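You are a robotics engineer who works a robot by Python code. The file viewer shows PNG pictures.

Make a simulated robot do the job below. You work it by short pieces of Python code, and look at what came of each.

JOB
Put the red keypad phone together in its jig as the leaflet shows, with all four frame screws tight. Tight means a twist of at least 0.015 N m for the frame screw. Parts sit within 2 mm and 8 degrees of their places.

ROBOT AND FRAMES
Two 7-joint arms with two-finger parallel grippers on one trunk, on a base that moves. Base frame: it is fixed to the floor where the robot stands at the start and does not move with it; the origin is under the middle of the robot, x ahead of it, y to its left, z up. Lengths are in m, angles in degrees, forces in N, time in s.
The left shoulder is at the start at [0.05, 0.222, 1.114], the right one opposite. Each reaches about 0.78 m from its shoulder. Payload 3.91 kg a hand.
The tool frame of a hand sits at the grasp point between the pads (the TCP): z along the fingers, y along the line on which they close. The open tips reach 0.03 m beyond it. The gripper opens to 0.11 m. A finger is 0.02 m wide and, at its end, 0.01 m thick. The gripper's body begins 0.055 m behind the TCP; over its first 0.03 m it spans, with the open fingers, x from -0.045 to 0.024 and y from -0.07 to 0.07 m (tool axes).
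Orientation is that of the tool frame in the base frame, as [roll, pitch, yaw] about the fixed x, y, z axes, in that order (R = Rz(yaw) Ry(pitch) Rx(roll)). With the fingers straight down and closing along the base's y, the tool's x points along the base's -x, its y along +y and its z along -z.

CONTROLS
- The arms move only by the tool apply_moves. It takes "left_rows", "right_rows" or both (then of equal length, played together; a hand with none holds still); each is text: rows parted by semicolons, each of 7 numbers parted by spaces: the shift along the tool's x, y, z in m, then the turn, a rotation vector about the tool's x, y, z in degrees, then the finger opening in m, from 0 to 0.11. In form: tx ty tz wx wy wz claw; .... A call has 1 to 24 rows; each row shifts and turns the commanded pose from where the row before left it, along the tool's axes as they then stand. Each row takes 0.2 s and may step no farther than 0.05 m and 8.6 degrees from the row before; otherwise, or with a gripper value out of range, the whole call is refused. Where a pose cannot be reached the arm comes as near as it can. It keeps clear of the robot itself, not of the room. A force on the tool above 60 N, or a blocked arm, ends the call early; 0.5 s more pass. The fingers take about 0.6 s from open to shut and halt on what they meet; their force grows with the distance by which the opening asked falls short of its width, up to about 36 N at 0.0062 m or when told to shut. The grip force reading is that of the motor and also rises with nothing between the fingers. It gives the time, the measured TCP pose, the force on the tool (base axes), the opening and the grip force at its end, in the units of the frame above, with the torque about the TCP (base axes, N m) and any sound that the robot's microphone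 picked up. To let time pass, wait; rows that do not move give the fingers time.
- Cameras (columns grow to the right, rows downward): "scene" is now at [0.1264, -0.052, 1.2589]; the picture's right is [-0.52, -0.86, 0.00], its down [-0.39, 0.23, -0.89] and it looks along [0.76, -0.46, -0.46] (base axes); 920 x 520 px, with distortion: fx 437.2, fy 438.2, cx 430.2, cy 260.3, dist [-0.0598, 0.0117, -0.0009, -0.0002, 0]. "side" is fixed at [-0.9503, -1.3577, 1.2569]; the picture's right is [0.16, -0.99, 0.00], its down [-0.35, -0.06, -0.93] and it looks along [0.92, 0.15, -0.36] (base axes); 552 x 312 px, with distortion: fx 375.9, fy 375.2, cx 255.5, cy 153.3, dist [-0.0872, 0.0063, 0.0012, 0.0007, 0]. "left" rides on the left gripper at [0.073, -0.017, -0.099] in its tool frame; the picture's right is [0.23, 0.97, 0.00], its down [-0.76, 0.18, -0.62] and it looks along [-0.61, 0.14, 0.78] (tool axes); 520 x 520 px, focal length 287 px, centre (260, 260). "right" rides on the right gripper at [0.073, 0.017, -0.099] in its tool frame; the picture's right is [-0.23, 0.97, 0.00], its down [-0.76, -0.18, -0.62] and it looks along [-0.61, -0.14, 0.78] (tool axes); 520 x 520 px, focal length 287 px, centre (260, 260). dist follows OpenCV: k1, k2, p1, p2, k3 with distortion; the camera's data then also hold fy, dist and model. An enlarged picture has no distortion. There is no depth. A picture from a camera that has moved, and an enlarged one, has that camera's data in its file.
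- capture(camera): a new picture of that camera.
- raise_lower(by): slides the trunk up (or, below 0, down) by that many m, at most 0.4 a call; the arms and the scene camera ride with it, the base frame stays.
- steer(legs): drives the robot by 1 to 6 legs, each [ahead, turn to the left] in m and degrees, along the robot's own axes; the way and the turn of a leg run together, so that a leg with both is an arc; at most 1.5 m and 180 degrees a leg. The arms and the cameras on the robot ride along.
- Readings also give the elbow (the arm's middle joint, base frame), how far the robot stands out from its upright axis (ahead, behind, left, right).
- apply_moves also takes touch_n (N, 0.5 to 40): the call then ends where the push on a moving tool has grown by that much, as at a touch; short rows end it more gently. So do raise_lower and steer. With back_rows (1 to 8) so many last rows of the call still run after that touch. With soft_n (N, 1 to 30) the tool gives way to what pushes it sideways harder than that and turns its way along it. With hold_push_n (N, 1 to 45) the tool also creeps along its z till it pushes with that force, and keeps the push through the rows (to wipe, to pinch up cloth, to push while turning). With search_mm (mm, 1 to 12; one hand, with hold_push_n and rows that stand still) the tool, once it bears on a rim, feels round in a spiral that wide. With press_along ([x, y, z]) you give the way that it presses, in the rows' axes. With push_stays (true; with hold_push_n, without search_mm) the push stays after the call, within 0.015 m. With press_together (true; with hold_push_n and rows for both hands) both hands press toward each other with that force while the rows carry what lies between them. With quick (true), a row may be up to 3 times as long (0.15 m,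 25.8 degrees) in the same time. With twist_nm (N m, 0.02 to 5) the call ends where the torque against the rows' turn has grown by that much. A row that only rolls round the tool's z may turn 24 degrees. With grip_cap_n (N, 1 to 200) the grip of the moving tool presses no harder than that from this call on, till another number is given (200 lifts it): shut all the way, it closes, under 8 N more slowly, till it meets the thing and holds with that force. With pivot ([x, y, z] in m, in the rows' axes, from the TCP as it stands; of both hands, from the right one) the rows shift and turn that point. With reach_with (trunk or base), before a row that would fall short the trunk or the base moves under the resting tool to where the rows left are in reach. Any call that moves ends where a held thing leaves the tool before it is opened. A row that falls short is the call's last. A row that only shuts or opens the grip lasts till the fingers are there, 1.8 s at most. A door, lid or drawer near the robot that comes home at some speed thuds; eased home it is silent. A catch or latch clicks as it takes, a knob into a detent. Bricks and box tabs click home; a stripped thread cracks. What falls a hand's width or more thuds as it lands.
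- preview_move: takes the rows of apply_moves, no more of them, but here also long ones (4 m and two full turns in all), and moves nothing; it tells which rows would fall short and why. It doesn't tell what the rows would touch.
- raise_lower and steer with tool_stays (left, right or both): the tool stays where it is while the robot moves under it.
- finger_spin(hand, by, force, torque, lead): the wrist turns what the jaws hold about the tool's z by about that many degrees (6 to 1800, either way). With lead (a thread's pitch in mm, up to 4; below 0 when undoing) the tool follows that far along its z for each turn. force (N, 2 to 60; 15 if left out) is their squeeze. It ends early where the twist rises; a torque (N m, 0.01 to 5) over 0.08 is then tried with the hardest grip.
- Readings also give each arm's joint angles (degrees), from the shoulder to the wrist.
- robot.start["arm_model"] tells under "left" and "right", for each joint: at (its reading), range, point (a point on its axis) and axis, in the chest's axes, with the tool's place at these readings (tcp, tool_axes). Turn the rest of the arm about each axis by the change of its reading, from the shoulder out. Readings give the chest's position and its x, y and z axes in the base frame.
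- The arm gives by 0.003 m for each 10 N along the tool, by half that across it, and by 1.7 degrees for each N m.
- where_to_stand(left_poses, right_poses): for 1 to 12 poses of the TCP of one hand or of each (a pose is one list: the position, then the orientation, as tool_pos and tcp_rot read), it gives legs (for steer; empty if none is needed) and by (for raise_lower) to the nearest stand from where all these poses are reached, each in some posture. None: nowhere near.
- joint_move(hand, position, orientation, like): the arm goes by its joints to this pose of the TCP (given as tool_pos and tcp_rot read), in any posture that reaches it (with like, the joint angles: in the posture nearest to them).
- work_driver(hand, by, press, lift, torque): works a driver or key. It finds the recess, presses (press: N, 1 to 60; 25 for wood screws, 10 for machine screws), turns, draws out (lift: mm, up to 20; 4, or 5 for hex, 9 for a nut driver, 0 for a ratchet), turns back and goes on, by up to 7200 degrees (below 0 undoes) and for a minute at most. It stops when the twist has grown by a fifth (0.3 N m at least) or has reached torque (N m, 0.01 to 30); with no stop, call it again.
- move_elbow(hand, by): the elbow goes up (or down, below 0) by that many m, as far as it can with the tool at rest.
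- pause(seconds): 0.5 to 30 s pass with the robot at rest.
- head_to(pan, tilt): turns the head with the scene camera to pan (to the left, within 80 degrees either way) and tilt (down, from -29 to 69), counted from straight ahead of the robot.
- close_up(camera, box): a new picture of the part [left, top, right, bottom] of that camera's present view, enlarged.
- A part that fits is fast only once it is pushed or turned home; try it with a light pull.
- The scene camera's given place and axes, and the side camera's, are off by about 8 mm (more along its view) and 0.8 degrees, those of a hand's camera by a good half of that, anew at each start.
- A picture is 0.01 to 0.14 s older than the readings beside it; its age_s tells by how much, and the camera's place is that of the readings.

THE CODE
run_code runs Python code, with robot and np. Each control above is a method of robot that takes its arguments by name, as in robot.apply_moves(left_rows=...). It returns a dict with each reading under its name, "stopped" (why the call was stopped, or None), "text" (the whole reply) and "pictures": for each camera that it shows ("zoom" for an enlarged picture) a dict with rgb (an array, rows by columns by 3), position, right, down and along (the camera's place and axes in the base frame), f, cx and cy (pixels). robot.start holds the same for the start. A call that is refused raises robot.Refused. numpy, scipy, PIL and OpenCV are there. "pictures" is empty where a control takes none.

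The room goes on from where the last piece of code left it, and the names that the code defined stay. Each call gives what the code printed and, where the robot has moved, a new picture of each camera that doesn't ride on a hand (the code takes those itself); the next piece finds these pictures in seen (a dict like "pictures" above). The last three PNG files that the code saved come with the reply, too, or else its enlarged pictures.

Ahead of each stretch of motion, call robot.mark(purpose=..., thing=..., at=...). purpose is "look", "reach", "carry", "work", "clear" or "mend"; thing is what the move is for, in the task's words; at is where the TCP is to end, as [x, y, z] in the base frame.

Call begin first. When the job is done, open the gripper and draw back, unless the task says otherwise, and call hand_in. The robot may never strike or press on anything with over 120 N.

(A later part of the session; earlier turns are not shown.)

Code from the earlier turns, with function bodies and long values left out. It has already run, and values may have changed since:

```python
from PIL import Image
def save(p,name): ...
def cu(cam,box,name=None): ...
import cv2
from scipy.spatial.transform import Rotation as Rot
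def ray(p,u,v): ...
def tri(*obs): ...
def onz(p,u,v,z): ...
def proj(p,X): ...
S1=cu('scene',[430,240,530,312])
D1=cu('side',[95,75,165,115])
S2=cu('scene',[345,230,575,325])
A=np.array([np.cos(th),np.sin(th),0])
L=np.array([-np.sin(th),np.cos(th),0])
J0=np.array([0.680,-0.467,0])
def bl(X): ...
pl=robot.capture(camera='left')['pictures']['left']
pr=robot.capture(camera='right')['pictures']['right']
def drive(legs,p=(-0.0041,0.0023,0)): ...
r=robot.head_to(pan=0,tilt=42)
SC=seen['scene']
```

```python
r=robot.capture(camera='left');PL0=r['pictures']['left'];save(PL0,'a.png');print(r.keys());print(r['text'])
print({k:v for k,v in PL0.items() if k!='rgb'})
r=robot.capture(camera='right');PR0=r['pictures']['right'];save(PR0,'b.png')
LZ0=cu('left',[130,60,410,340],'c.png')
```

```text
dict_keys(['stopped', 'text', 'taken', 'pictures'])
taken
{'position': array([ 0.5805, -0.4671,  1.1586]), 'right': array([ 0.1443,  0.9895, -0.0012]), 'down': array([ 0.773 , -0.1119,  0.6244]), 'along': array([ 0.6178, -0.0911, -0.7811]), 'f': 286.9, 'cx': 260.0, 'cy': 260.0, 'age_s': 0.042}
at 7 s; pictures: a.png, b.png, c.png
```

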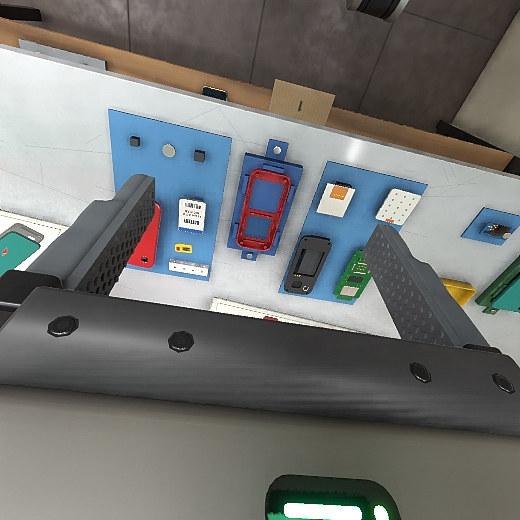

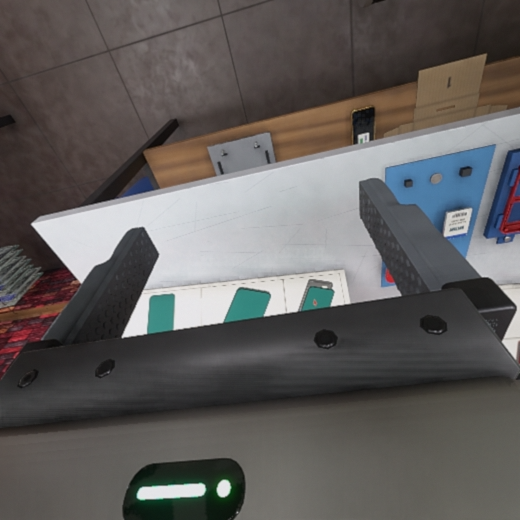

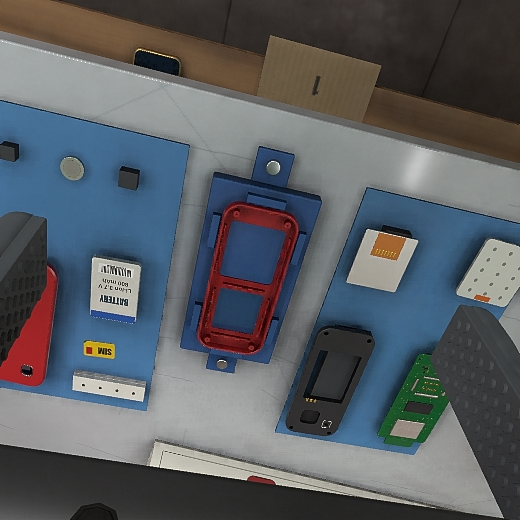

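```python
from PIL import ImageDraw
import copy
CORR={c:np.zeros(6) for c in ('scene','left','right','side')}
# bench frame B: a (depth), l (left), z
def W(b):
    b=np.asarray(b,float);return J0+b[...,0:1]*A+b[...,1:2]*L+b[...,2:3]*np.array([0,0,1.])
def Bc(X):
    X=np.asarray(X,float)-J0;return np.stack([X@A,X@L,X[...,2]],-1)
def cpose(p,corr=None):
    c=(corr or CORR)[p['cam']]
    R=np.stack([p['right'],p['down'],p['along']],1).astype(float)
    U,_,Vt=np.linalg.svd(R);R=U@Vt
    return np.array(p['position'],float)+R@c[3:],R@Rot.from_rotvec(c[:3]).as_matrix()
def pj(p,b,corr=None):
    o,R=cpose(p,corr);Y=(W(b)-o)@R
    return np.stack([p['cx']+p['f']*Y[...,0]/Y[...,2],p['cy']+p.get('fy',p['f'])*Y[...,1]/Y[...,2]],-1)
def rayb(p,u,v,corr=None):
    o,R=cpose(p,corr);d=R@np.array([(u-p['cx'])/p['f'],(v-p['cy'])/p.get('fy',p['f']),1]);d/=np.linalg.norm(d)
    return Bc(o),np.array([d@A,d@L,d[2]])
def oz(p,u,v,z):
    o,d=rayb(p,u,v);return o+d*(z-o[2])/d[2]
def trib(*obs):
    M_=np.zeros((3,3));b=np.zeros(3);Rr=[]
    for p,u,v in obs:
        o,d=rayb(p,u,v);M=np.eye(3)-np.outer(d,d);M_+=M;b+=M@o;Rr.append((o,M))
    X=np.linalg.solve(M_,b);return X,[round(float(np.linalg.norm(M@(X-o)))*1000,2) for o,M in Rr]
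def zoom(cam,box,name=None):
    p=dict(robot.close_up(camera=cam,box=[int(round(x)) for x in box])['pictures']['zoom']);p['cam']=cam
    if name: save(p,name)
    return p
def shot(cam,box,mag=4):
    "stitch enlarged pictures of box into one pinhole picture"
    Wd,Ht={'scene':(920,520),'side':(552,312)}.get(cam,(520,520))
    tw,thh=Wd/mag,Ht/mag
    nx=max(1,int(np.ceil((box[2]-box[0])/(tw*0.9))));ny=max(1,int(np.ceil((box[3]-box[1])/(thh*0.9))))
    xs=np.linspace(box[0],max(box[0],box[2]-tw),nx);ys=np.linspace(box[1],max(box[1],box[3]-thh),ny)
    T=[zoom(cam,[min(x,Wd-tw),min(y,Ht-thh),min(x+tw,Wd),min(y+thh,Ht)]) for y in ys for x in xs]
    f=T[0]['f'];x0=min(-t['cx']/t['f'] for t in T);x1=max((Wd-t['cx'])/t['f'] for t in T);y0=min(-t['cy']/t['f'] for t in T);y1=max((Ht-t['cy'])/t['f'] for t in T)
    w,h=int((x1-x0)*f),int((y1-y0)*f);img=np.zeros((h,w,3),np.uint8);cx,cy=-x0*f,-y0*f
    for t in T:
        s=f/t['f'];M=np.array([[s,0,cx-s*t['cx']],[0,s,cy-s*t['cy']]])
        wi=cv2.warpAffine(t['rgb'],M,(w,h),flags=cv2.INTER_LINEAR);m=np.zeros(t['rgb'].shape[:2],np.uint8);m[2:-2,2:-2]=255
        m=cv2.warpAffine(m,M,(w,h))>250;img[m]=wi[m]
    p={k:np.mean([t[k] for t in T],0) for k in ('position','right','down','along')}
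    p.update(rgb=img,f=f,cx=cx,cy=cy,cam=cam,spread=np.ptp([t['position'] for t in T],axis=0))
    return p
def ortho(p,ac,lc,z,ha,hl,res=0.0001,corr=None):
    na,nl=int(round(2*ha/res))+1,int(round(2*hl/res))+1
    aa=ac+ha-np.arange(na)*res;ll=lc+hl-np.arange(nl)*res
    G=np.stack([*np.meshgrid(aa,ll,indexing='ij'),np.full((na,nl),z)],-1)
    uv=pj(p,G,corr).astype(np.float32)
    return cv2.remap(p['rgb'],uv[...,0],uv[...,1],cv2.INTER_CUBIC)
def oview(p,ac,lc,z,ha,hl,res=0.0001,step=0.005,gain=1,marks=(),lines=()):
    im=ortho(p,ac,lc,z,ha,hl,res)
    if gain!=1: im=(255*(im/255.)**(1/gain)).astype(np.uint8)
    I=Image.fromarray(im);d=ImageDraw.Draw(I)
    px=lambda a,l:((lc+hl-l)/res,(ac+ha-a)/res)
    for a in np.arange(np.ceil((ac-ha)/step),np.floor((ac+ha)/step)+1)*step:
        y=px(a,0)[1];d.line([(0,y),(8,y)],fill='yellow');d.text((10,y-5),'%g'%round(a*1000,1),fill='yellow')
    for l in np.arange(np.ceil((lc-hl)/step),np.floor((lc+hl)/step)+1)*step:
        x=px(0,l)[0];d.line([(x,0),(x,8)],fill='yellow');d.text((x-8,10),'%g'%round(l*1000,1),fill='yellow')
    for m in marks:
        x,y=px(m[0],m[1]);d.line([(x-5,y),(x+5,y)],fill='cyan');d.line([(x,y-5),(x,y+5)],fill='cyan')
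    for ln in lines: d.line([px(q[0],q[1]) for q in ln],fill='cyan')
    return I
def hcat(ims,name):
    h=max(i.height for i in ims);O=Image.new('RGB',(sum(i.width+4 for i in ims),h));x=0
    for i in ims:O.paste(i,(x,0));x+=i.width+4
    O.save(name)
VS=shot('scene',[270,250,660,430],5);VL=shot('left',[100,100,440,310],5);VR=shot('right',[370,130,520,300],5)
print(VS['spread'],VL['spread'],VR['spread'],VS['rgb'].shape,VL['rgb'].shape)
oview(VS,0.125,0,0.803,0.14,0.23,0.0004,0.02).save('a.png');oview(VL,0.125,0,0.803,0.14,0.23,0.0004,0.02).save('b.png');oview(VR,0.125,0,0.803,0.14,0.23,0.0004,0.02).save('c.png')
```

```text
[0. 0. 0.] [0. 0. 0.] [0. 0. 0.] (911, 1979, 3) (1049, 1700, 3)
at 7 s; pictures: a.png, b.png, c.png
```

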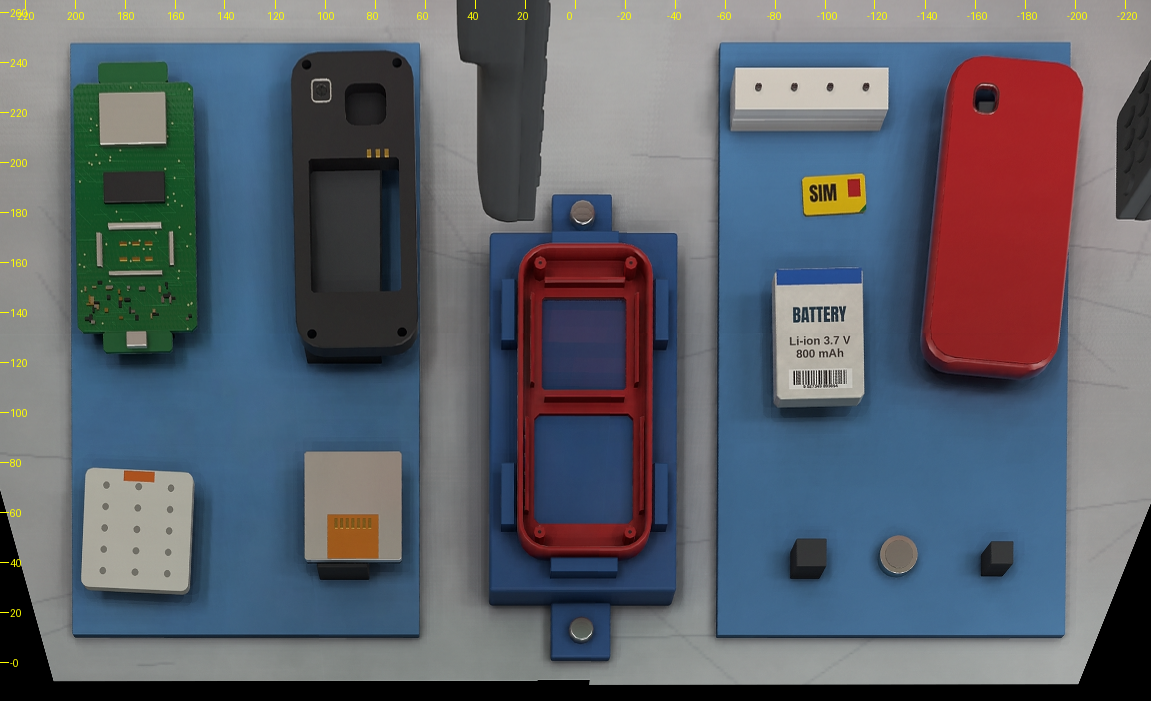

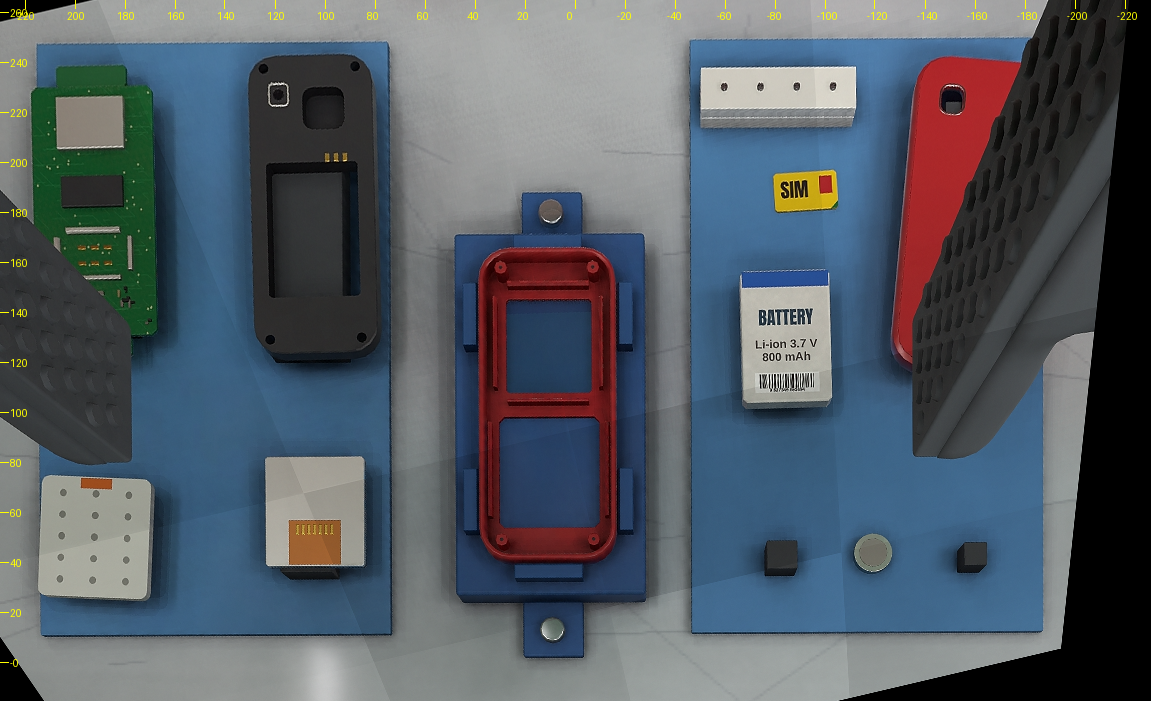

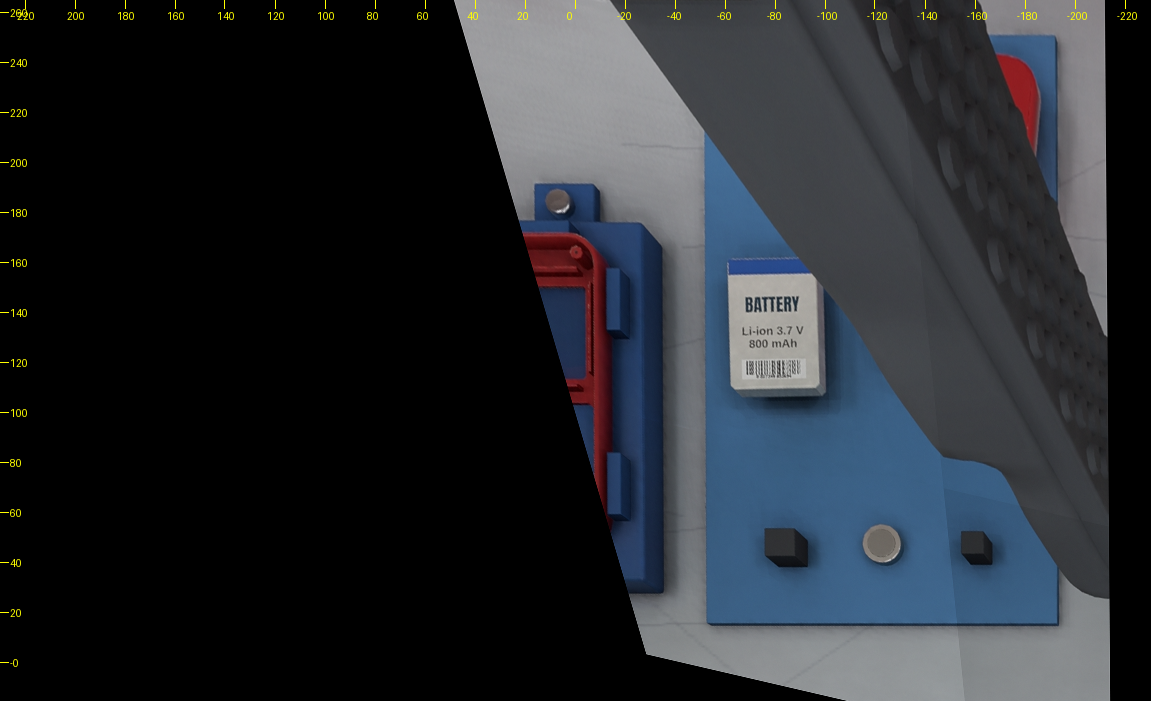

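```python
st=robot.pause(seconds=0.5)
def tpose(r,h):
    return np.array(r[h+'_tool_pos'],float),Rot.from_euler('xyz',r[h+'_tcp_rot'],degrees=True).as_matrix()
print(st['left_tool_pos'],st['left_tcp_rot'],st['left_grip_width'],type(st['left_tool_pos']))
FL1=zoom('left',[85,160,172,247]);FL2=zoom('left',[350,210,437,297]);FR1=zoom('right',[90,215,177,302]);FR2=zoom('right',[345,165,432,252])
def drawf(p,h,r,pts):
    o,R=tpose(r,h);I=Image.fromarray(p['rgb']);d=ImageDraw.Draw(I)
    for q in pts:
        u,v=pj(p,Bc(o+R@np.array(q)));d.line([(u-4,v),(u+4,v)],fill='red');d.line([(u,v-4),(u,v+4)],fill='red')
    return I
pts=[(x,s*y,0.03) for x in(-.01,.01) for y in (.0551,.0651) for s in (-1,1)]
hcat([drawf(FL1,'left',st,pts),drawf(FL2,'left',st,pts)],'a.png');hcat([drawf(FR1,'right',st,pts),drawf(FR2,'right',st,pts)],'b.png')
zoom('scene',[400,200,680,310],'c.png')
for h,p in (('left',FL1),('right',FR1)):
    o,R=tpose(st,h);print(h,(p['position']-o)@R,p['right']@R,p['down']@R,p['along']@R,p['f'],p['cx'],p['cy'])
```

```text
[0.6573, -0.4796, 1.0597] [-179.8, 0.1, 158.7] 0.1102 <class 'list'>
left [ 0.0759 -0.0166 -0.099 ] [ 0.225   0.9743 -0.0025] [-0.7619  0.1744 -0.6237] [-0.6073  0.1423  0.7817] 1714.6 1046.0 597.7
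right [ 0.0731  0.0163 -0.0993] [-0.2237  0.9746 -0.0012] [-0.7608 -0.1755 -0.6247] [-0.6092 -0.1389  0.7808] 1714.6 1016.1 269.0
at 7 s; pictures: scene, side, a.png, b.png, c.png
```

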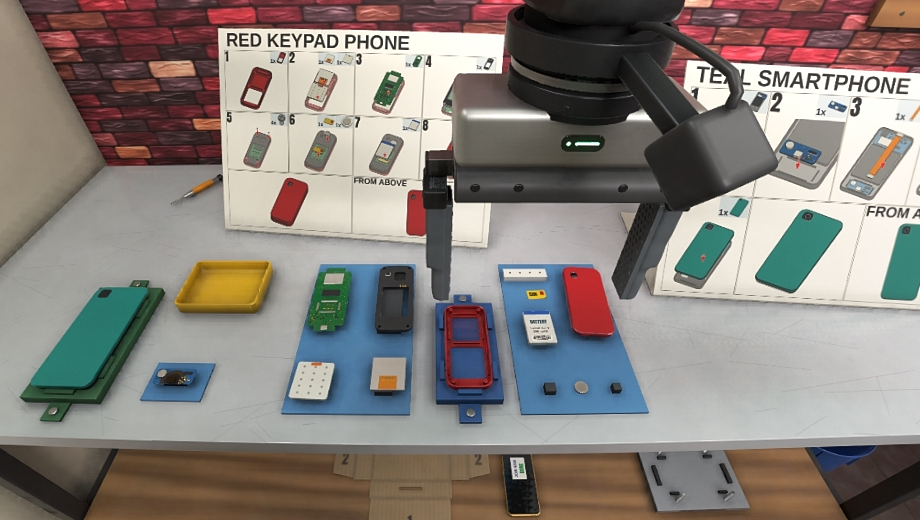

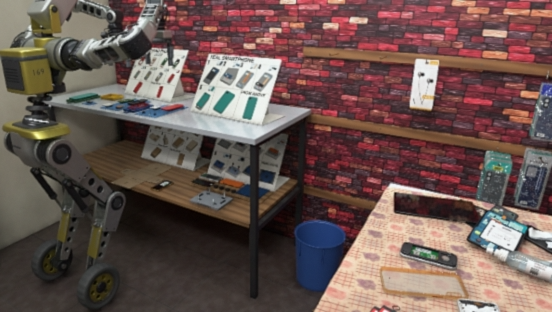

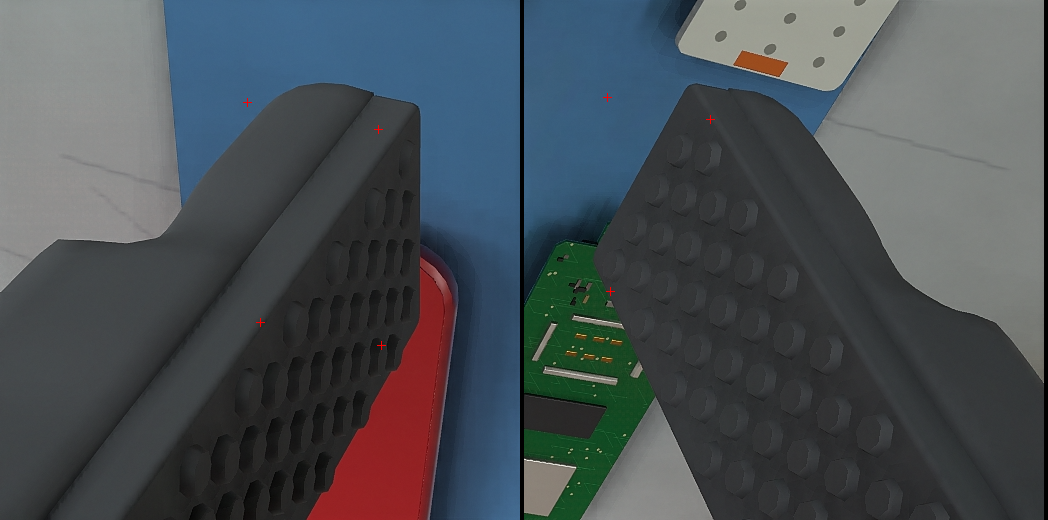

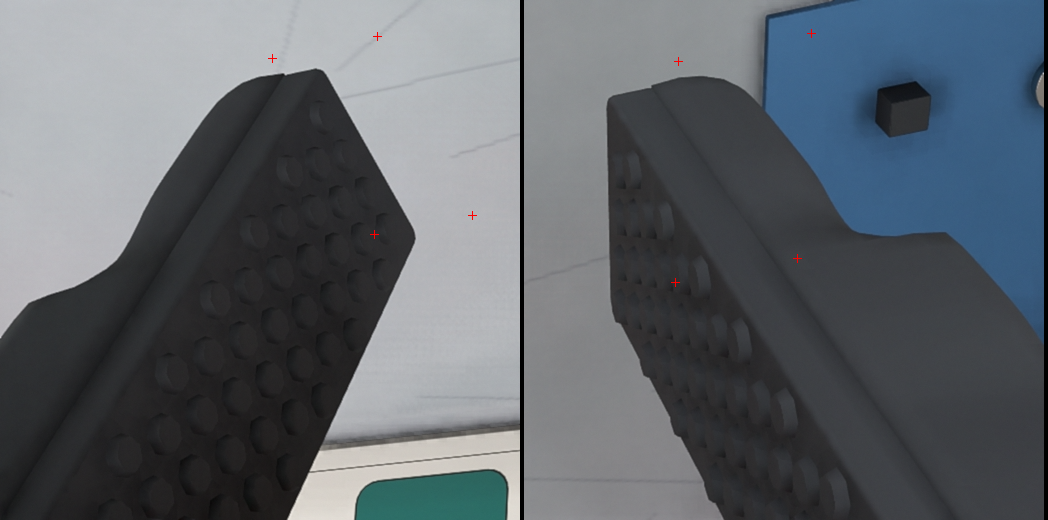

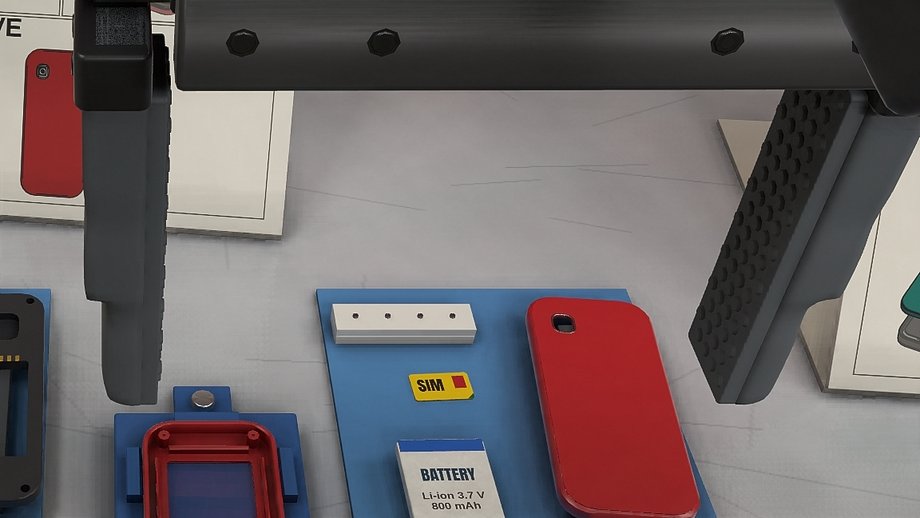

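```python
AM=robot.start['arm_model']
def fk(r,h):
    m=AM[h];q=np.array(r[h+'_joint angles'])-np.array(m['at']);R=np.eye(3);t=np.zeros(3)
    for i in range(7):
        ax=np.array(m['axis'][i]);ax=ax/np.linalg.norm(ax);p=np.array(m['point'][i]);Ri=Rot.from_rotvec(np.radians(q[i])*ax).as_matrix()
        t=t+R@(p-Ri@p);R=R@Ri
    pos=R@np.array(m['tcp'])+t;Rt=R@np.array(m['tool_axes']).T
    C=np.array(r['chest axes']).T
    return np.array(r['chest position'])+C@pos,C@Rt
for nm,rr,pp in (('start',robot.start,(pl,pr)),('now',st,(FL1,FR1))):
  for h,p in zip(('left','right'),pp):
    o,R=tpose(rr,h);of,Rf=fk(rr,h)
    print(nm,h,'cam in tool',(p['position']-o)@R,'cam in fk',(p['position']-of)@Rf,'fk-tool',of-o)
  print(rr['chest position'],rr['robot x, y, heading'])
print(st['text'])
```

```text
start left cam in tool [ 0.074  -0.0191 -0.0988] cam in fk [ 0.0747 -0.017  -0.1001] fk-tool [ 0.0006 -0.0021 -0.0014]
start right cam in tool [ 0.0724  0.0149 -0.0977] cam in fk [ 0.0734  0.0166 -0.0991] fk-tool [ 0.0008 -0.0018 -0.0015]
[0.0002, -0.0004, 1.113] [-0.0041, 0.0023, -0.0]
now left cam in tool [ 0.0759 -0.0166 -0.099 ] cam in fk [ 0.0743 -0.0166 -0.0986] fk-tool [-0.0015  0.0007  0.0004]
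now right cam in tool [ 0.0731  0.0163 -0.0993] cam in fk [ 0.0725  0.0181 -0.0988] fk-tool [-0.0009 -0.0012  0.0005]
[0.3642, -0.3009, 1.1139] [0.3623, -0.2979, -21.4]
t: 7.4
left_tool_pos: [0.6573, -0.4796, 1.0597]
left_tcp_rot: [-179.8, 0.1, 158.7]
left_wrist_force: [0.2, -1.0, 0.0]
left_mean force: [-0.22, 0.2, 0.14]
left_torque: [0.03, 0.03, 0.01]
left_grip_width: 0.1102
left_grip_force: 0.1
left_joint angles: [134.9, 1.7, -110.0, 95.4, 135.3, -73.2, 78.4]
left_elbow: [0.6897, -0.1983, 1.3179]
right_tool_pos: [0.465, -0.754, 1.0932]
right_tcp_rot: [-180.0, -0.1, 158.4]
right_wrist_force: [-0.2, 0.0, -0.3]
right_mean force: [0.11, -0.25, 0.25]
right_torque: [0.03, 0.01, 0.03]
right_grip_width: 0.1103
right_grip_force: 0.0
right_joint angles: [42.8, 100.6, -10.0, 122.8, 116.3, -112.6, 33.2]
right_elbow: [0.2036, -0.7889, 1.164]
trunk travel left (down, up): [-0.356, 0.127]
robot x, y, heading: [0.3623, -0.2979, -21.4]
stands out: [0.382, 0.293, 0.293, 0.582]
chest position: [0.3642, -0.3009, 1.1139]
chest axes: [[0.9309, -0.3653, 0.0], [0.3653, 0.9309, 0.0], [0.0, 0.0, 1.0]]
head pan, tilt: [0.0, 41.9]
at 7 s; pictures: none, as the robot has not moved
```

```python
from scipy.optimize import least_squares
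def cpose(p,corr=None):
    c=CORR[p['cam']];e=p.get('e',np.zeros(6))
    if '_R' not in p:
        R=np.stack([p['right'],p['down'],p['along']],1).astype(float);U,_,Vt=np.linalg.svd(R);p['_R']=U@Vt
    R=p['_R']
    return np.array(p['position'],float)+R@(c[3:]+e[3:]),R@Rot.from_rotvec(e[:3]).as_matrix()@Rot.from_rotvec(c[:3]).as_matrix()
def nomR(s):
    r=np.array([s*0.2250,0.9744,0]);a=np.array([-0.6083,s*0.1405,0.7812]);r/=np.linalg.norm(r);a-=r*(a@r);a/=np.linalg.norm(a)
    return np.stack([r,np.cross(a,r),a],1)
NOM={'left':(np.array([0.0733,-0.0169,-0.099]),nomR(1)),'right':(np.array([0.0733,0.0169,-0.099]),nomR(-1))}
def mount(h):
    t,R=NOM[h];c=CORR[h];return t+R@c[3:],R@Rot.from_rotvec(c[:3]).as_matrix()
def pjt(p,q):
    t,R=mount(p['cam']);Y=(np.asarray(q,float)-t)@R
    return np.stack([p['cx']+p['f']*Y[...,0]/Y[...,2],p['cy']+p['f']*Y[...,1]/Y[...,2]],-1)
RB=np.stack([A,L,[0,0,1.]],1)   # bench axes in base
def toolpose(p):
    "tool pose in the bench frame from a hand camera's view"
    o,R=cpose(p);t,Rm=mount(p['cam']);Rt=R@Rm.T
    return Bc(o-Rt@t),RB.T@Rt
S2['cam']='scene';S1['cam']='scene';D1['cam']='side'
VIEWS={'VS':VS,'VL':VL,'VR':VR,'S2':S2}
F={'mL_bl':((71,43),(37,44),None),'mL_br':((419,44),(389,43),None),'mL_fl':((73,634),(41,634),None),'mL_fr':((419,634),(391,634),None),
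'mR_bl':((720,43),(691,39),None),'mR_br':((1070,43),None,(1056,36)),'mR_fl':((716,635),(691,632),(707,624)),'mR_fr':((1064,635),(1043,631),(1058,624)),
'boltF':((581,628),(552,629),None),'boltB':((582,211),(550,210),(557,201)),
'bossBL':((540,262),(500,267),None),'bossBR':((631,262),(593,267),(575,252)),'bossFL':((539,532),(501,540),None),'bossFR':((628,532),(593,539),None),
's1':((758,87),(724,87),None),'s2':((794,87),(760,87),None),'s3':((830,87),(797,86),None),'s4':((866,87),(833,86),None),
'simred':((854,188),(825,184),None),'simtxt':((823,193),(794,190),None),'battxt':((819,314),(785,317),(772,304)),'batbar':((820,378),(787,382),(774,369)),
'spk':((899,554),(873,552),(881,543)),'cubeL':((811,553),(782,556),(779,542)),'cubeR':((1002,552),(975,554),(972,541)),
'flex':((353,523),(315,529),None),'keyor':((139,476),(96,483),None),'keyFL':((103,570),(60,579),None),'keyFR':((167,574),(125,582),None),'keyBR':((171,488),(129,495),None),'keyBL':((106,485),(63,492),None),
'fBL':((306,64),(263,68),None),'fBR':((397,63),(355,66),None),'fFL':((312,334),(270,339),None),'fFR':((402,332),(362,337),None),'lens':((321,90),(278,94),None),'cont':((378,153),(336,157),None),
'shield':((133,118),(90,122),None),'chip':((134,187),(92,191),None),'pads':((136,251),(95,255),None),'covhole':((986,99),(952,100),None)}
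S2F={'mL_bl':(49,177),'mL_fr':(356,380),'mR_bl':(486,144),'mR_fl':(602,357),'mR_fr':(874,332),'boltF':(490,360),'bossBL':(401,208),'bossBR':(465,204),'bossFL':(442,308),'bossFR':(511,301),
 's1':(520,149),'s4':(589,143),'simred':(601,179),'battxt':(603,211),'batbar':(618,233),'spk':(721,305),'cubeL':(653,304),'cubeR':(797,292),'flex':(292,322),'keyor':(119,316),'fBL':(220,159),'fBR':(285,155),'fFL':(245,248),'fFR':(310,243),'shield':(100,187),'chip':(103,210),'covhole':(667,135)}
OBS={}
for n,t in F.items():
    for v,q in zip(('VS','VL','VR'),t):
        if q: OBS[(n,v)]=(pj(VIEWS[v],np.array([0.265-q[1]*.0004,0.23-q[0]*.0004,0.803])),1.5)
for n,q in S2F.items():OBS[(n,'S2')]=(np.array(q,float),1.5)
PT={n:oz(VS,*OBS[(n,'VS')][0],0.81) for n in F}
FING=[(FL1,(1,-1),.1102,(420,104)),(FL1,(-1,-1),.1102,(419,328)),(FL2,(1,1),.1102,(169.5,82)),(FL2,(-1,1),.1102,(67.5,262)),
      (FR1,(1,-1),.1103,(321,68)),(FR1,(-1,-1),.1103,(417,238)),(FR2,(1,1),.1103,(83,98)),(FR2,(-1,1),.1103,(87,319))]
FG=np.array([0.01,0.0005])
SAMEZ=[[n for n in F if n[:2] in('mL','mR')],['bossBL','bossBR','bossFL','bossFR'],['boltF','boltB'],['s1','s2','s3','s4']]
def BA(verbose=True,fixpts=False,views=None):
    vs=list(views or VIEWS);ps=[] if fixpts else list(PT);cs=[] if fixpts else ['scene','left','right']
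    def unpack(x):
        i=0
        for c in cs:CORR[c]=x[i:i+6].copy();i+=6
        for v in vs:VIEWS[v]['e']=x[i:i+6].copy();i+=6
        for n in ps:PT[n]=x[i:i+3].copy();i+=3
        if not fixpts:FG[:]=x[i:i+2]
    x0=np.concatenate([CORR[c] for c in cs]+[VIEWS[v].get('e',np.zeros(6)) for v in vs]+[PT[n] for n in ps]+([] if fixpts else [FG]))
    byv={v:[n for (n,w) in OBS if w==v] for v in vs}
    def res(x,det=False):
        unpack(x);o=[];D={}
        for v in vs:
            ns=byv[v]
            if ns:
                d=(pj(VIEWS[v],np.array([PT[n] for n in ns]))-np.array([OBS[(n,v)][0] for n in ns]))/np.array([OBS[(n,v)][1] for n in ns])[:,None]
                o.append(d.ravel());D[v]=(ns,d)
        k=sum(len(q) for q in o)
        for v in vs:o.append(VIEWS[v]['e']/np.array([.0012]*3+[.001]*3))
        if not fixpts:
            for c in cs:o.append(CORR[c]/(np.array([.008]*3+[.005,.005,.008]) if c=='scene' else np.array([.005]*3+[.003,.003,.005])))
            for p,(sx,sy),w,uv in FING:o.append((pjt(p,[sx*FG[0],sy*(w/2+FG[1]),.03])-uv)/3)
            o.append((FG-[.01,.0005])/.001)
            for g in SAMEZ:
                z=np.array([PT[n][2] for n in g]);o.append((z-z.mean())/.0001)
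        return D if det else np.concatenate(o)
    s=least_squares(res,x0,x_scale=.001,loss='soft_l1',f_scale=2);D=res(s.x,True)
    if verbose:
        for v,(ns,d) in D.items():
            e=np.linalg.norm(d,axis=1);print(v,len(ns),'rms %.2f'%np.sqrt((e**2).mean()),[(n,round(x,1)) for n,x in zip(ns,e) if x>3],'e',np.degrees(VIEWS[v]['e'][:3]).round(2),(VIEWS[v]['e'][3:]*1000).round(1))
        for c in cs:print(c,np.degrees(CORR[c][:3]).round(2),(CORR[c][3:]*1000).round(1))
        print('FG',FG)
BA()
for n in PT:print(n,(PT[n]*1000).round(1),end='; ')
```

```text
VS 41 rms 0.32 [] e [ 0.   -0.02  0.01] [-0.4 -0.2 -0.1]
VL 40 rms 0.35 [] e [ 0.    0.01 -0.02] [-0.   0.1  0.1]
VR 10 rms 0.48 [] e [ 0.   -0.03  0.01] [-0.2 -0.3 -0. ]
S2 27 rms 0.71 [] e [-0.02  0.01 -0.01] [0.2 0.  0.2]
scene [-0.58 -0.32 -0.08] [-4.3 -5.6  1.3]
left [0.04 0.07 0.13] [-4.4 -1.2  3. ]
right [ 0.   -0.28 -0.22] [ 6.  -2.  -1.8]
FG [0.01   0.0004]
mL_bl [247.7 210.3 801.9]; mL_br [247.6  70.6 801.9]; mL_fl [ 12.6 209.1 801.9]; mL_fr [ 12.8  69.8 801.9]; mR_bl [248.6 -49.6 801.9]; mR_br [ 248.3 -189.   801.9]; mR_fl [ 13.1 -49.7 801.9]; mR_fr [  13.4 -189.4  801.9]; boltF [ 13.2   5.1 806.4]; boltB [177.4   5.7 806.4]; bossBL [146.3  22.9 819.1]; bossBR [146.3 -12.1 819.1]; bossFL [ 43.1  22.7 819.1]; bossFR [ 43.3 -11.9 819.1]; s1 [220.6 -62.3 811.9]; s2 [220.6 -76.2 811.9]; s3 [220.8 -90.4 811.9]; s4 [ 220.8 -104.4  811.9]; simred [ 188.7 -102.5  804.6]; simtxt [186.7 -90.3 804.4]; battxt [128.7 -85.2 816.9]; batbar [104.  -85.8 816.9]; spk [  43.2 -121.1  806. ]; cubeL [ 40.  -84.5 811.8]; cubeR [  40.6 -159.3  811.5]; flex [ 49.5  95.1 814. ]; keyor [ 66.5 178.3 815.6]; keyFL [ 29.8 192.1 816. ]; keyFR [ 28.6 167.3 815.6]; keyBR [ 62.  165.8 815.4]; keyBL [ 63.3 191.3 815.2]; fBL [222.8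 113.3 818. ]; fBR [222.7  78.  818.5]; fFL [120.2 110.8 817.3]; fFR [121.7  76.1 816.4]; lens [213.4 107.7 817.5]; cont [189.2  85.6 817.6]; shield [205.8 181.4 814.2]; chip [179.8 181.1 813.6]; pads [155.8 180.5 812.7]; covhole [ 208.3 -147.6  819.7];
at 7 s; pictures: none, as the robot has not moved
```

```python
def gray(im):return im.astype(np.float32)
def match(pref,uvref,p,X,h=0.003,srch=0.0015,res=0.00008):
    "find in view p the point that lies at uvref in pref, on the plane z=X[2]"
    Xr=oz(pref,uvref[0],uvref[1],X[2])
    T=ortho(pref,Xr[0],Xr[1],X[2],h,h,res);I=ortho(p,X[0],X[1],X[2],h+srch,h+srch,res)
    if (I.sum(2)==0).mean()>0.02 or (T.sum(2)==0).mean()>0.02:return None,0
    g=lambda a:cv2.GaussianBlur(gray(a),(0,0),1.2)
    M=cv2.matchTemplate(g(I),g(T),cv2.TM_CCOEFF_NORMED);_,s,_,(x,y)=cv2.minMaxLoc(M)
    if x in(0,M.shape[1]-1) or y in(0,M.shape[0]-1):return None,0
    sub=lambda a,b,c:0.5*(a-c)/(a-2*b+c)
    xs=x+sub(*M[y,x-1:x+2]);ys=y+sub(*M[y-1:y+2,x])
    Y=np.array([X[0]+srch-ys*res,X[1]+srch-xs*res,X[2]])
    return pj(p,Y),s
HS={n:0.0025 for n in F}
HS.update(battxt=.008,batbar=.006,simtxt=.004,simred=.003,spk=.0064,flex=.008,keyor=.0064,lens=.0048,cont=.0056,shield=.012,chip=.008,pads=.0056,boltF=.0048,boltB=.0048,covhole=.0056,cubeL=.0056,cubeR=.0048)
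for n in F:
    if n[:4]=='boss':HS[n]=.0016
    if n[0]=='s' and len(n)==2:HS[n]=.0024
for n in HS:HS[n]=round(HS[n]/.00008)*.00008
REF={n:'VS' for n in F}
SKIP={'shield','chip','cubeL','cubeR','covhole','boltF','boltB','spk'}
def refine(views,names=None,thr=0.8,srch=0.0012,sig=0.7):
    for v in views:
        ok=[]
        for n in (names or PT):
            if REF[n]==v or n in SKIP:continue
            uv,s=match(VIEWS[REF[n]],OBS[(n,REF[n])][0],VIEWS[v],PT[n],HS[n],srch)
            if s>thr:OBS[(n,v)]=(uv,sig);ok.append(n)
        print(v,len(ok),ok)
for n in F:
    if n not in SKIP:OBS[(n,'VS')]=(OBS[(n,'VS')][0],0.7)
refine(['VL','VR','S2']);BA()
for n in PT:print(n,(PT[n]*1000).round(1),end='; ')
JS=shot('scene',[425,295,505,400],6);JS['e']=VS['e'];JL=shot('left',[225,155,305,260],6);JL['e']=VL['e']
hcat([oview(p,0.095,0.0054,0.819,0.065,0.03,0.00012,gain=1.5) for p in(JS,JL)],'a.png')
hcat([Image.fromarray(JS['rgb']),Image.fromarray(JL['rgb'])],'b.png')
Image.fromarray(S1['rgb'][140:420,150:480]).resize((1320,1120),Image.BICUBIC).save('c.png')
```

```text
VL 31 ['mL_bl', 'mL_br', 'mL_fl', 'mL_fr', 'mR_bl', 'mR_fl', 'mR_fr', 'bossBL', 'bossBR', 'bossFL', 'bossFR', 's1', 's2', 's3', 's4', 'simred', 'simtxt', 'battxt', 'flex', 'keyor', 'keyFL', 'keyFR', 'keyBR', 'keyBL', 'fBL', 'fBR', 'fFL', 'fFR', 'lens', 'cont', 'pads']
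VR 6 ['mR_br', 'mR_fl', 'mR_fr', 'bossBR', 'battxt', 'batbar']
S2 17 ['mL_bl', 'mR_fr', 'simred', 'simtxt', 'battxt', 'flex', 'keyor', 'keyFL', 'keyFR', 'keyBR', 'keyBL', 'fBL', 'fBR', 'fFL', 'fFR', 'lens', 'cont']
VS 41 rms 0.38 [] e [-0.01 -0.01  0.02] [-0.4  0.2 -0. ]
VL 40 rms 0.50 [] e [ 0.01  0.01 -0.02] [0.  0.2 0.5]
VR 10 rms 0.38 [] e [ 0.01 -0.03 -0.  ] [-0.4 -0.3 -0.3]
S2 34 rms 0.55 [] e [-0.01  0.   -0.02] [ 0.2 -0.5  0.1]
scene [-0.85 -0.26 -0.12] [-5.3 -7.4  2.4]
left [0.25 0.09 0.16] [-4.4 -0.7  3.7]
right [ 0.13 -0.32 -0.27] [ 6.1 -1.7 -1.2]
FG [0.0099 0.0002]
mL_bl [247.6 210.5 799.6]; mL_br [247.6  71.  799.6]; mL_fl [ 12.9 209.9 799.6]; mL_fr [ 13.5  70.1 799.5]; mR_bl [248.4 -49.3 799.6]; mR_br [ 248.6 -189.1  799.6]; mR_fl [ 13.5 -49.7 799.6]; mR_fr [  13.9 -189.8  799.5]; boltF [ 13.2   5.3 804.7]; boltB [177.2   5.9 804.7]; bossBL [146.5  23.1 817.1]; bossBR [146.6 -11.9 817.1]; bossFL [ 43.4  22.9 817.1]; bossFR [ 43.5 -11.5 817.1]; s1 [220.9 -62.1 809.5]; s2 [220.9 -76.2 809.5]; s3 [221.  -90.3 809.5]; s4 [ 221.  -104.4  809.5]; simred [ 189.1 -102.7  802.1]; simtxt [187.3 -90.4 801.8]; battxt [128.5 -85.1 815.4]; batbar [103.9 -85.6 815.4]; spk [  43.1 -121.   804.5]; cubeL [ 39.8 -84.4 810.3]; cubeR [  40.5 -159.3  810. ]; flex [ 48.8  95.5 813.7]; keyor [ 66.4 178.7 813.9]; keyFL [ 30.1 192.8 813.8]; keyFR [ 28.7 167.8 813.9]; keyBR [ 61.9 166.2 813.8]; keyBL [ 63.  191.6 813.8]; fBL [223.6 113.8 814.9]; fBR [224.1  78.7 814.9]; fFL [120.4 111.2 815.1]; fFR [121.2  76.4 815.1]; lens [213.7 108.  815. ]; cont [189.7  85.9 815. ]; shield [205.8 181.8 812. ]; chip [179.8 181.4 811.5]; pads [155.9 180.9 810.6]; covhole [ 209.1 -147.9  817. ];
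at 7 s; pictures: a.png, b.png, c.png
```

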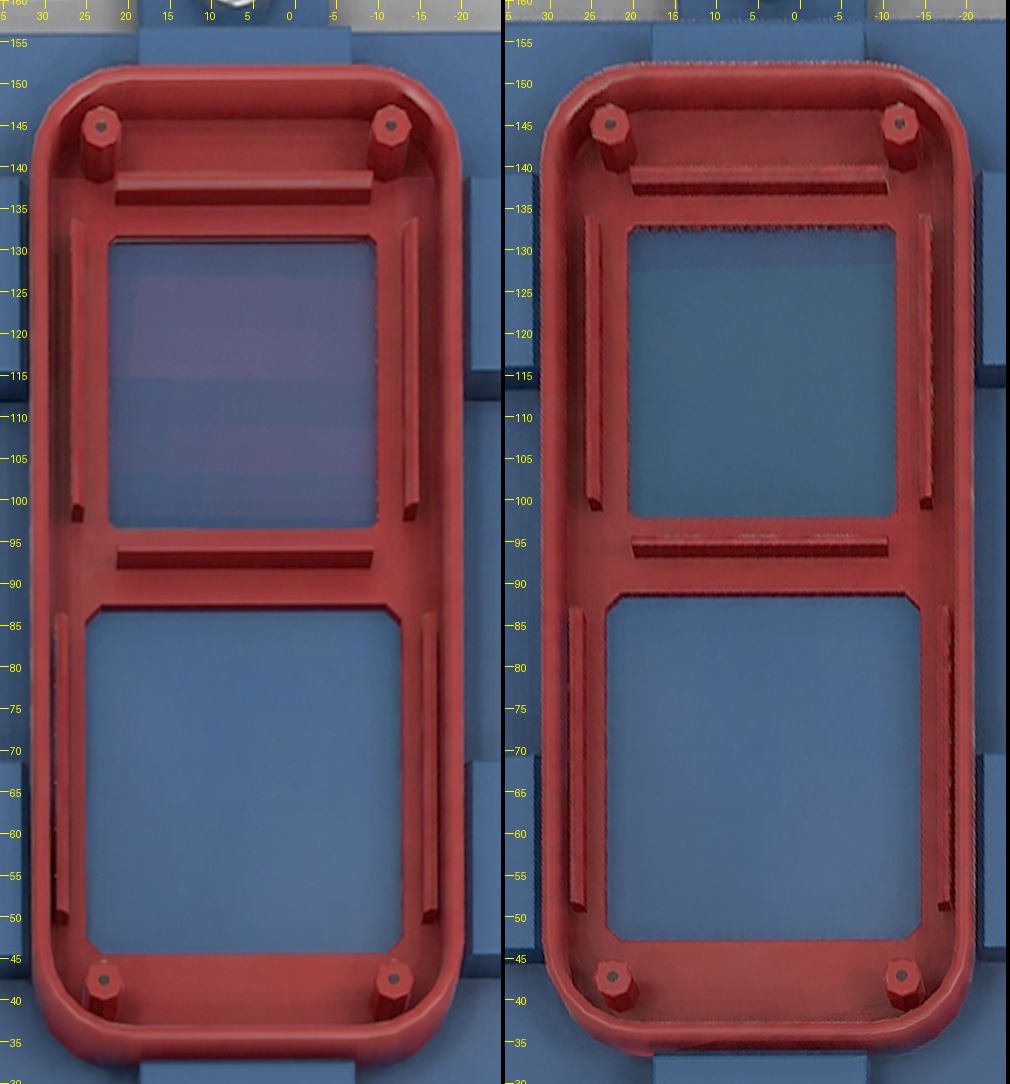

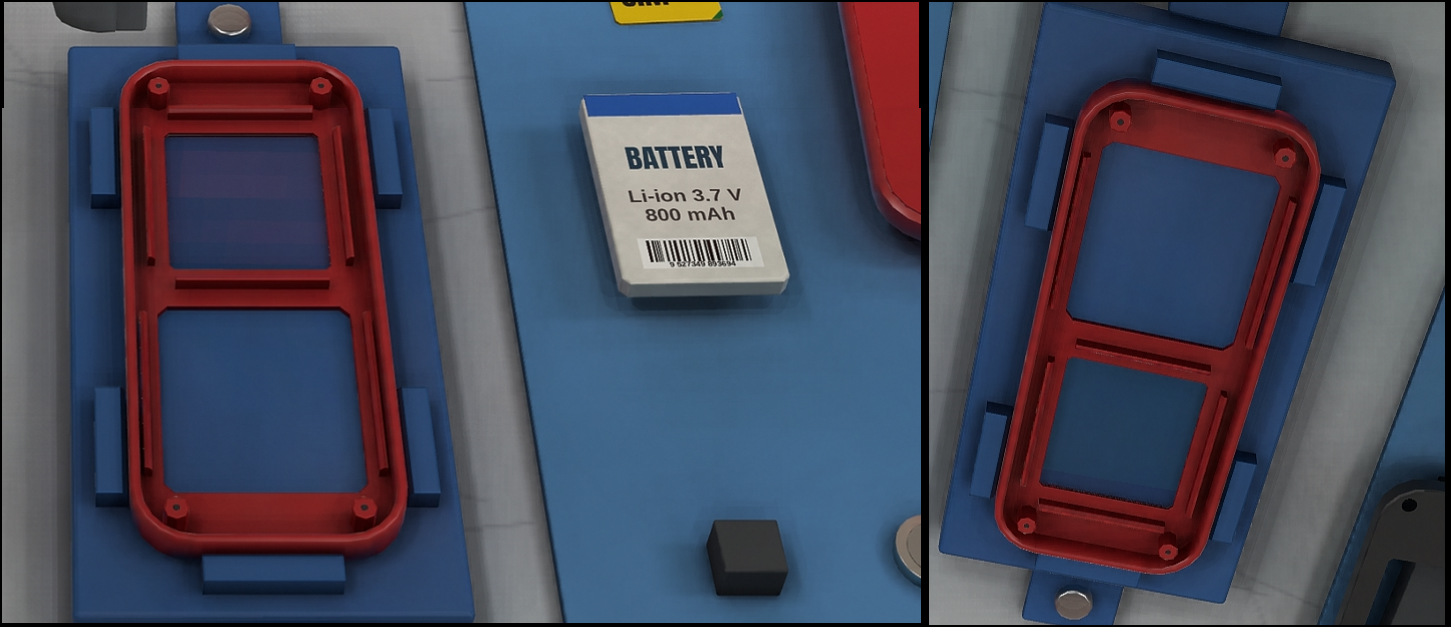

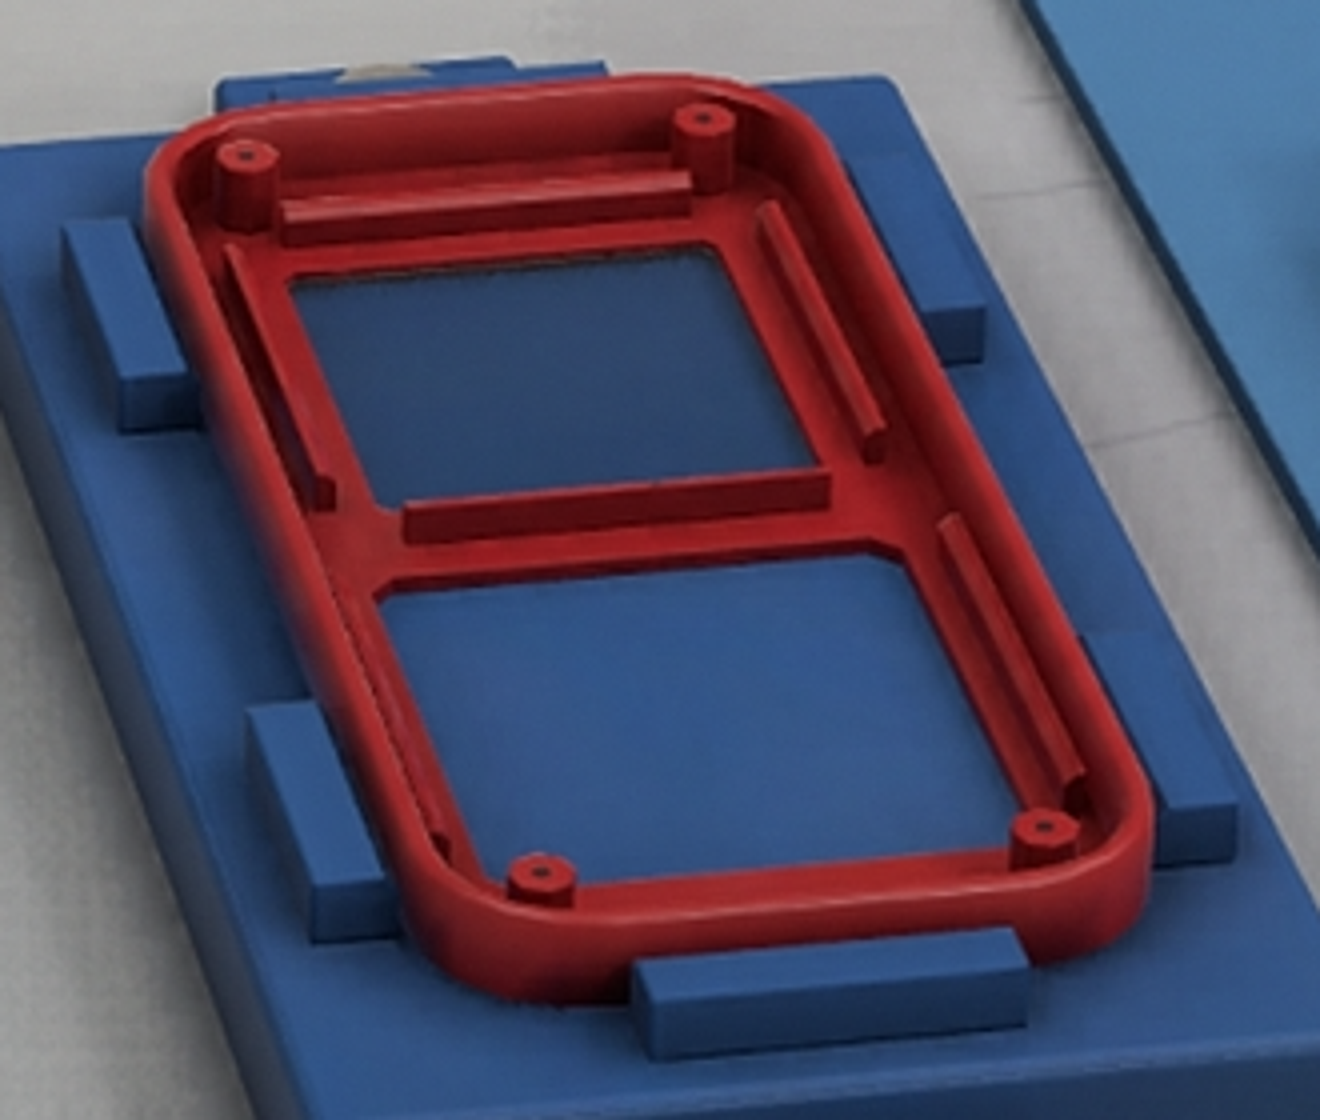

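```python
hcat([oview(VS,0.055,0.0955,0.8137,0.03,0.027,0.0001),oview(VS,0.046,0.18,0.8138,0.03,0.027,0.0001)],'a.png')
hcat([oview(VS,0.172,0.181,0.8106,0.065,0.03,0.00012,gain=1.4),oview(VS,0.172,0.095,0.815,0.065,0.03,0.00012,gain=1.8)],'b.png')
hcat([oview(JS,0.095,0.0056,0.8116,0.065,0.03,0.00012,gain=1.5),oview(JL,0.095,0.0056,0.8116,0.065,0.03,0.00012,gain=1.5)],'c.png')
print(toolpose(VL))
```

```text
(array([-0.0189, -0.0194,  1.0593]), array([[-1.    , -0.0036,  0.0002],
       [-0.0036,  1.    , -0.0012],
       [-0.0002, -0.0012, -1.    ]]))
at 7 s; pictures: a.png, b.png, c.png
```

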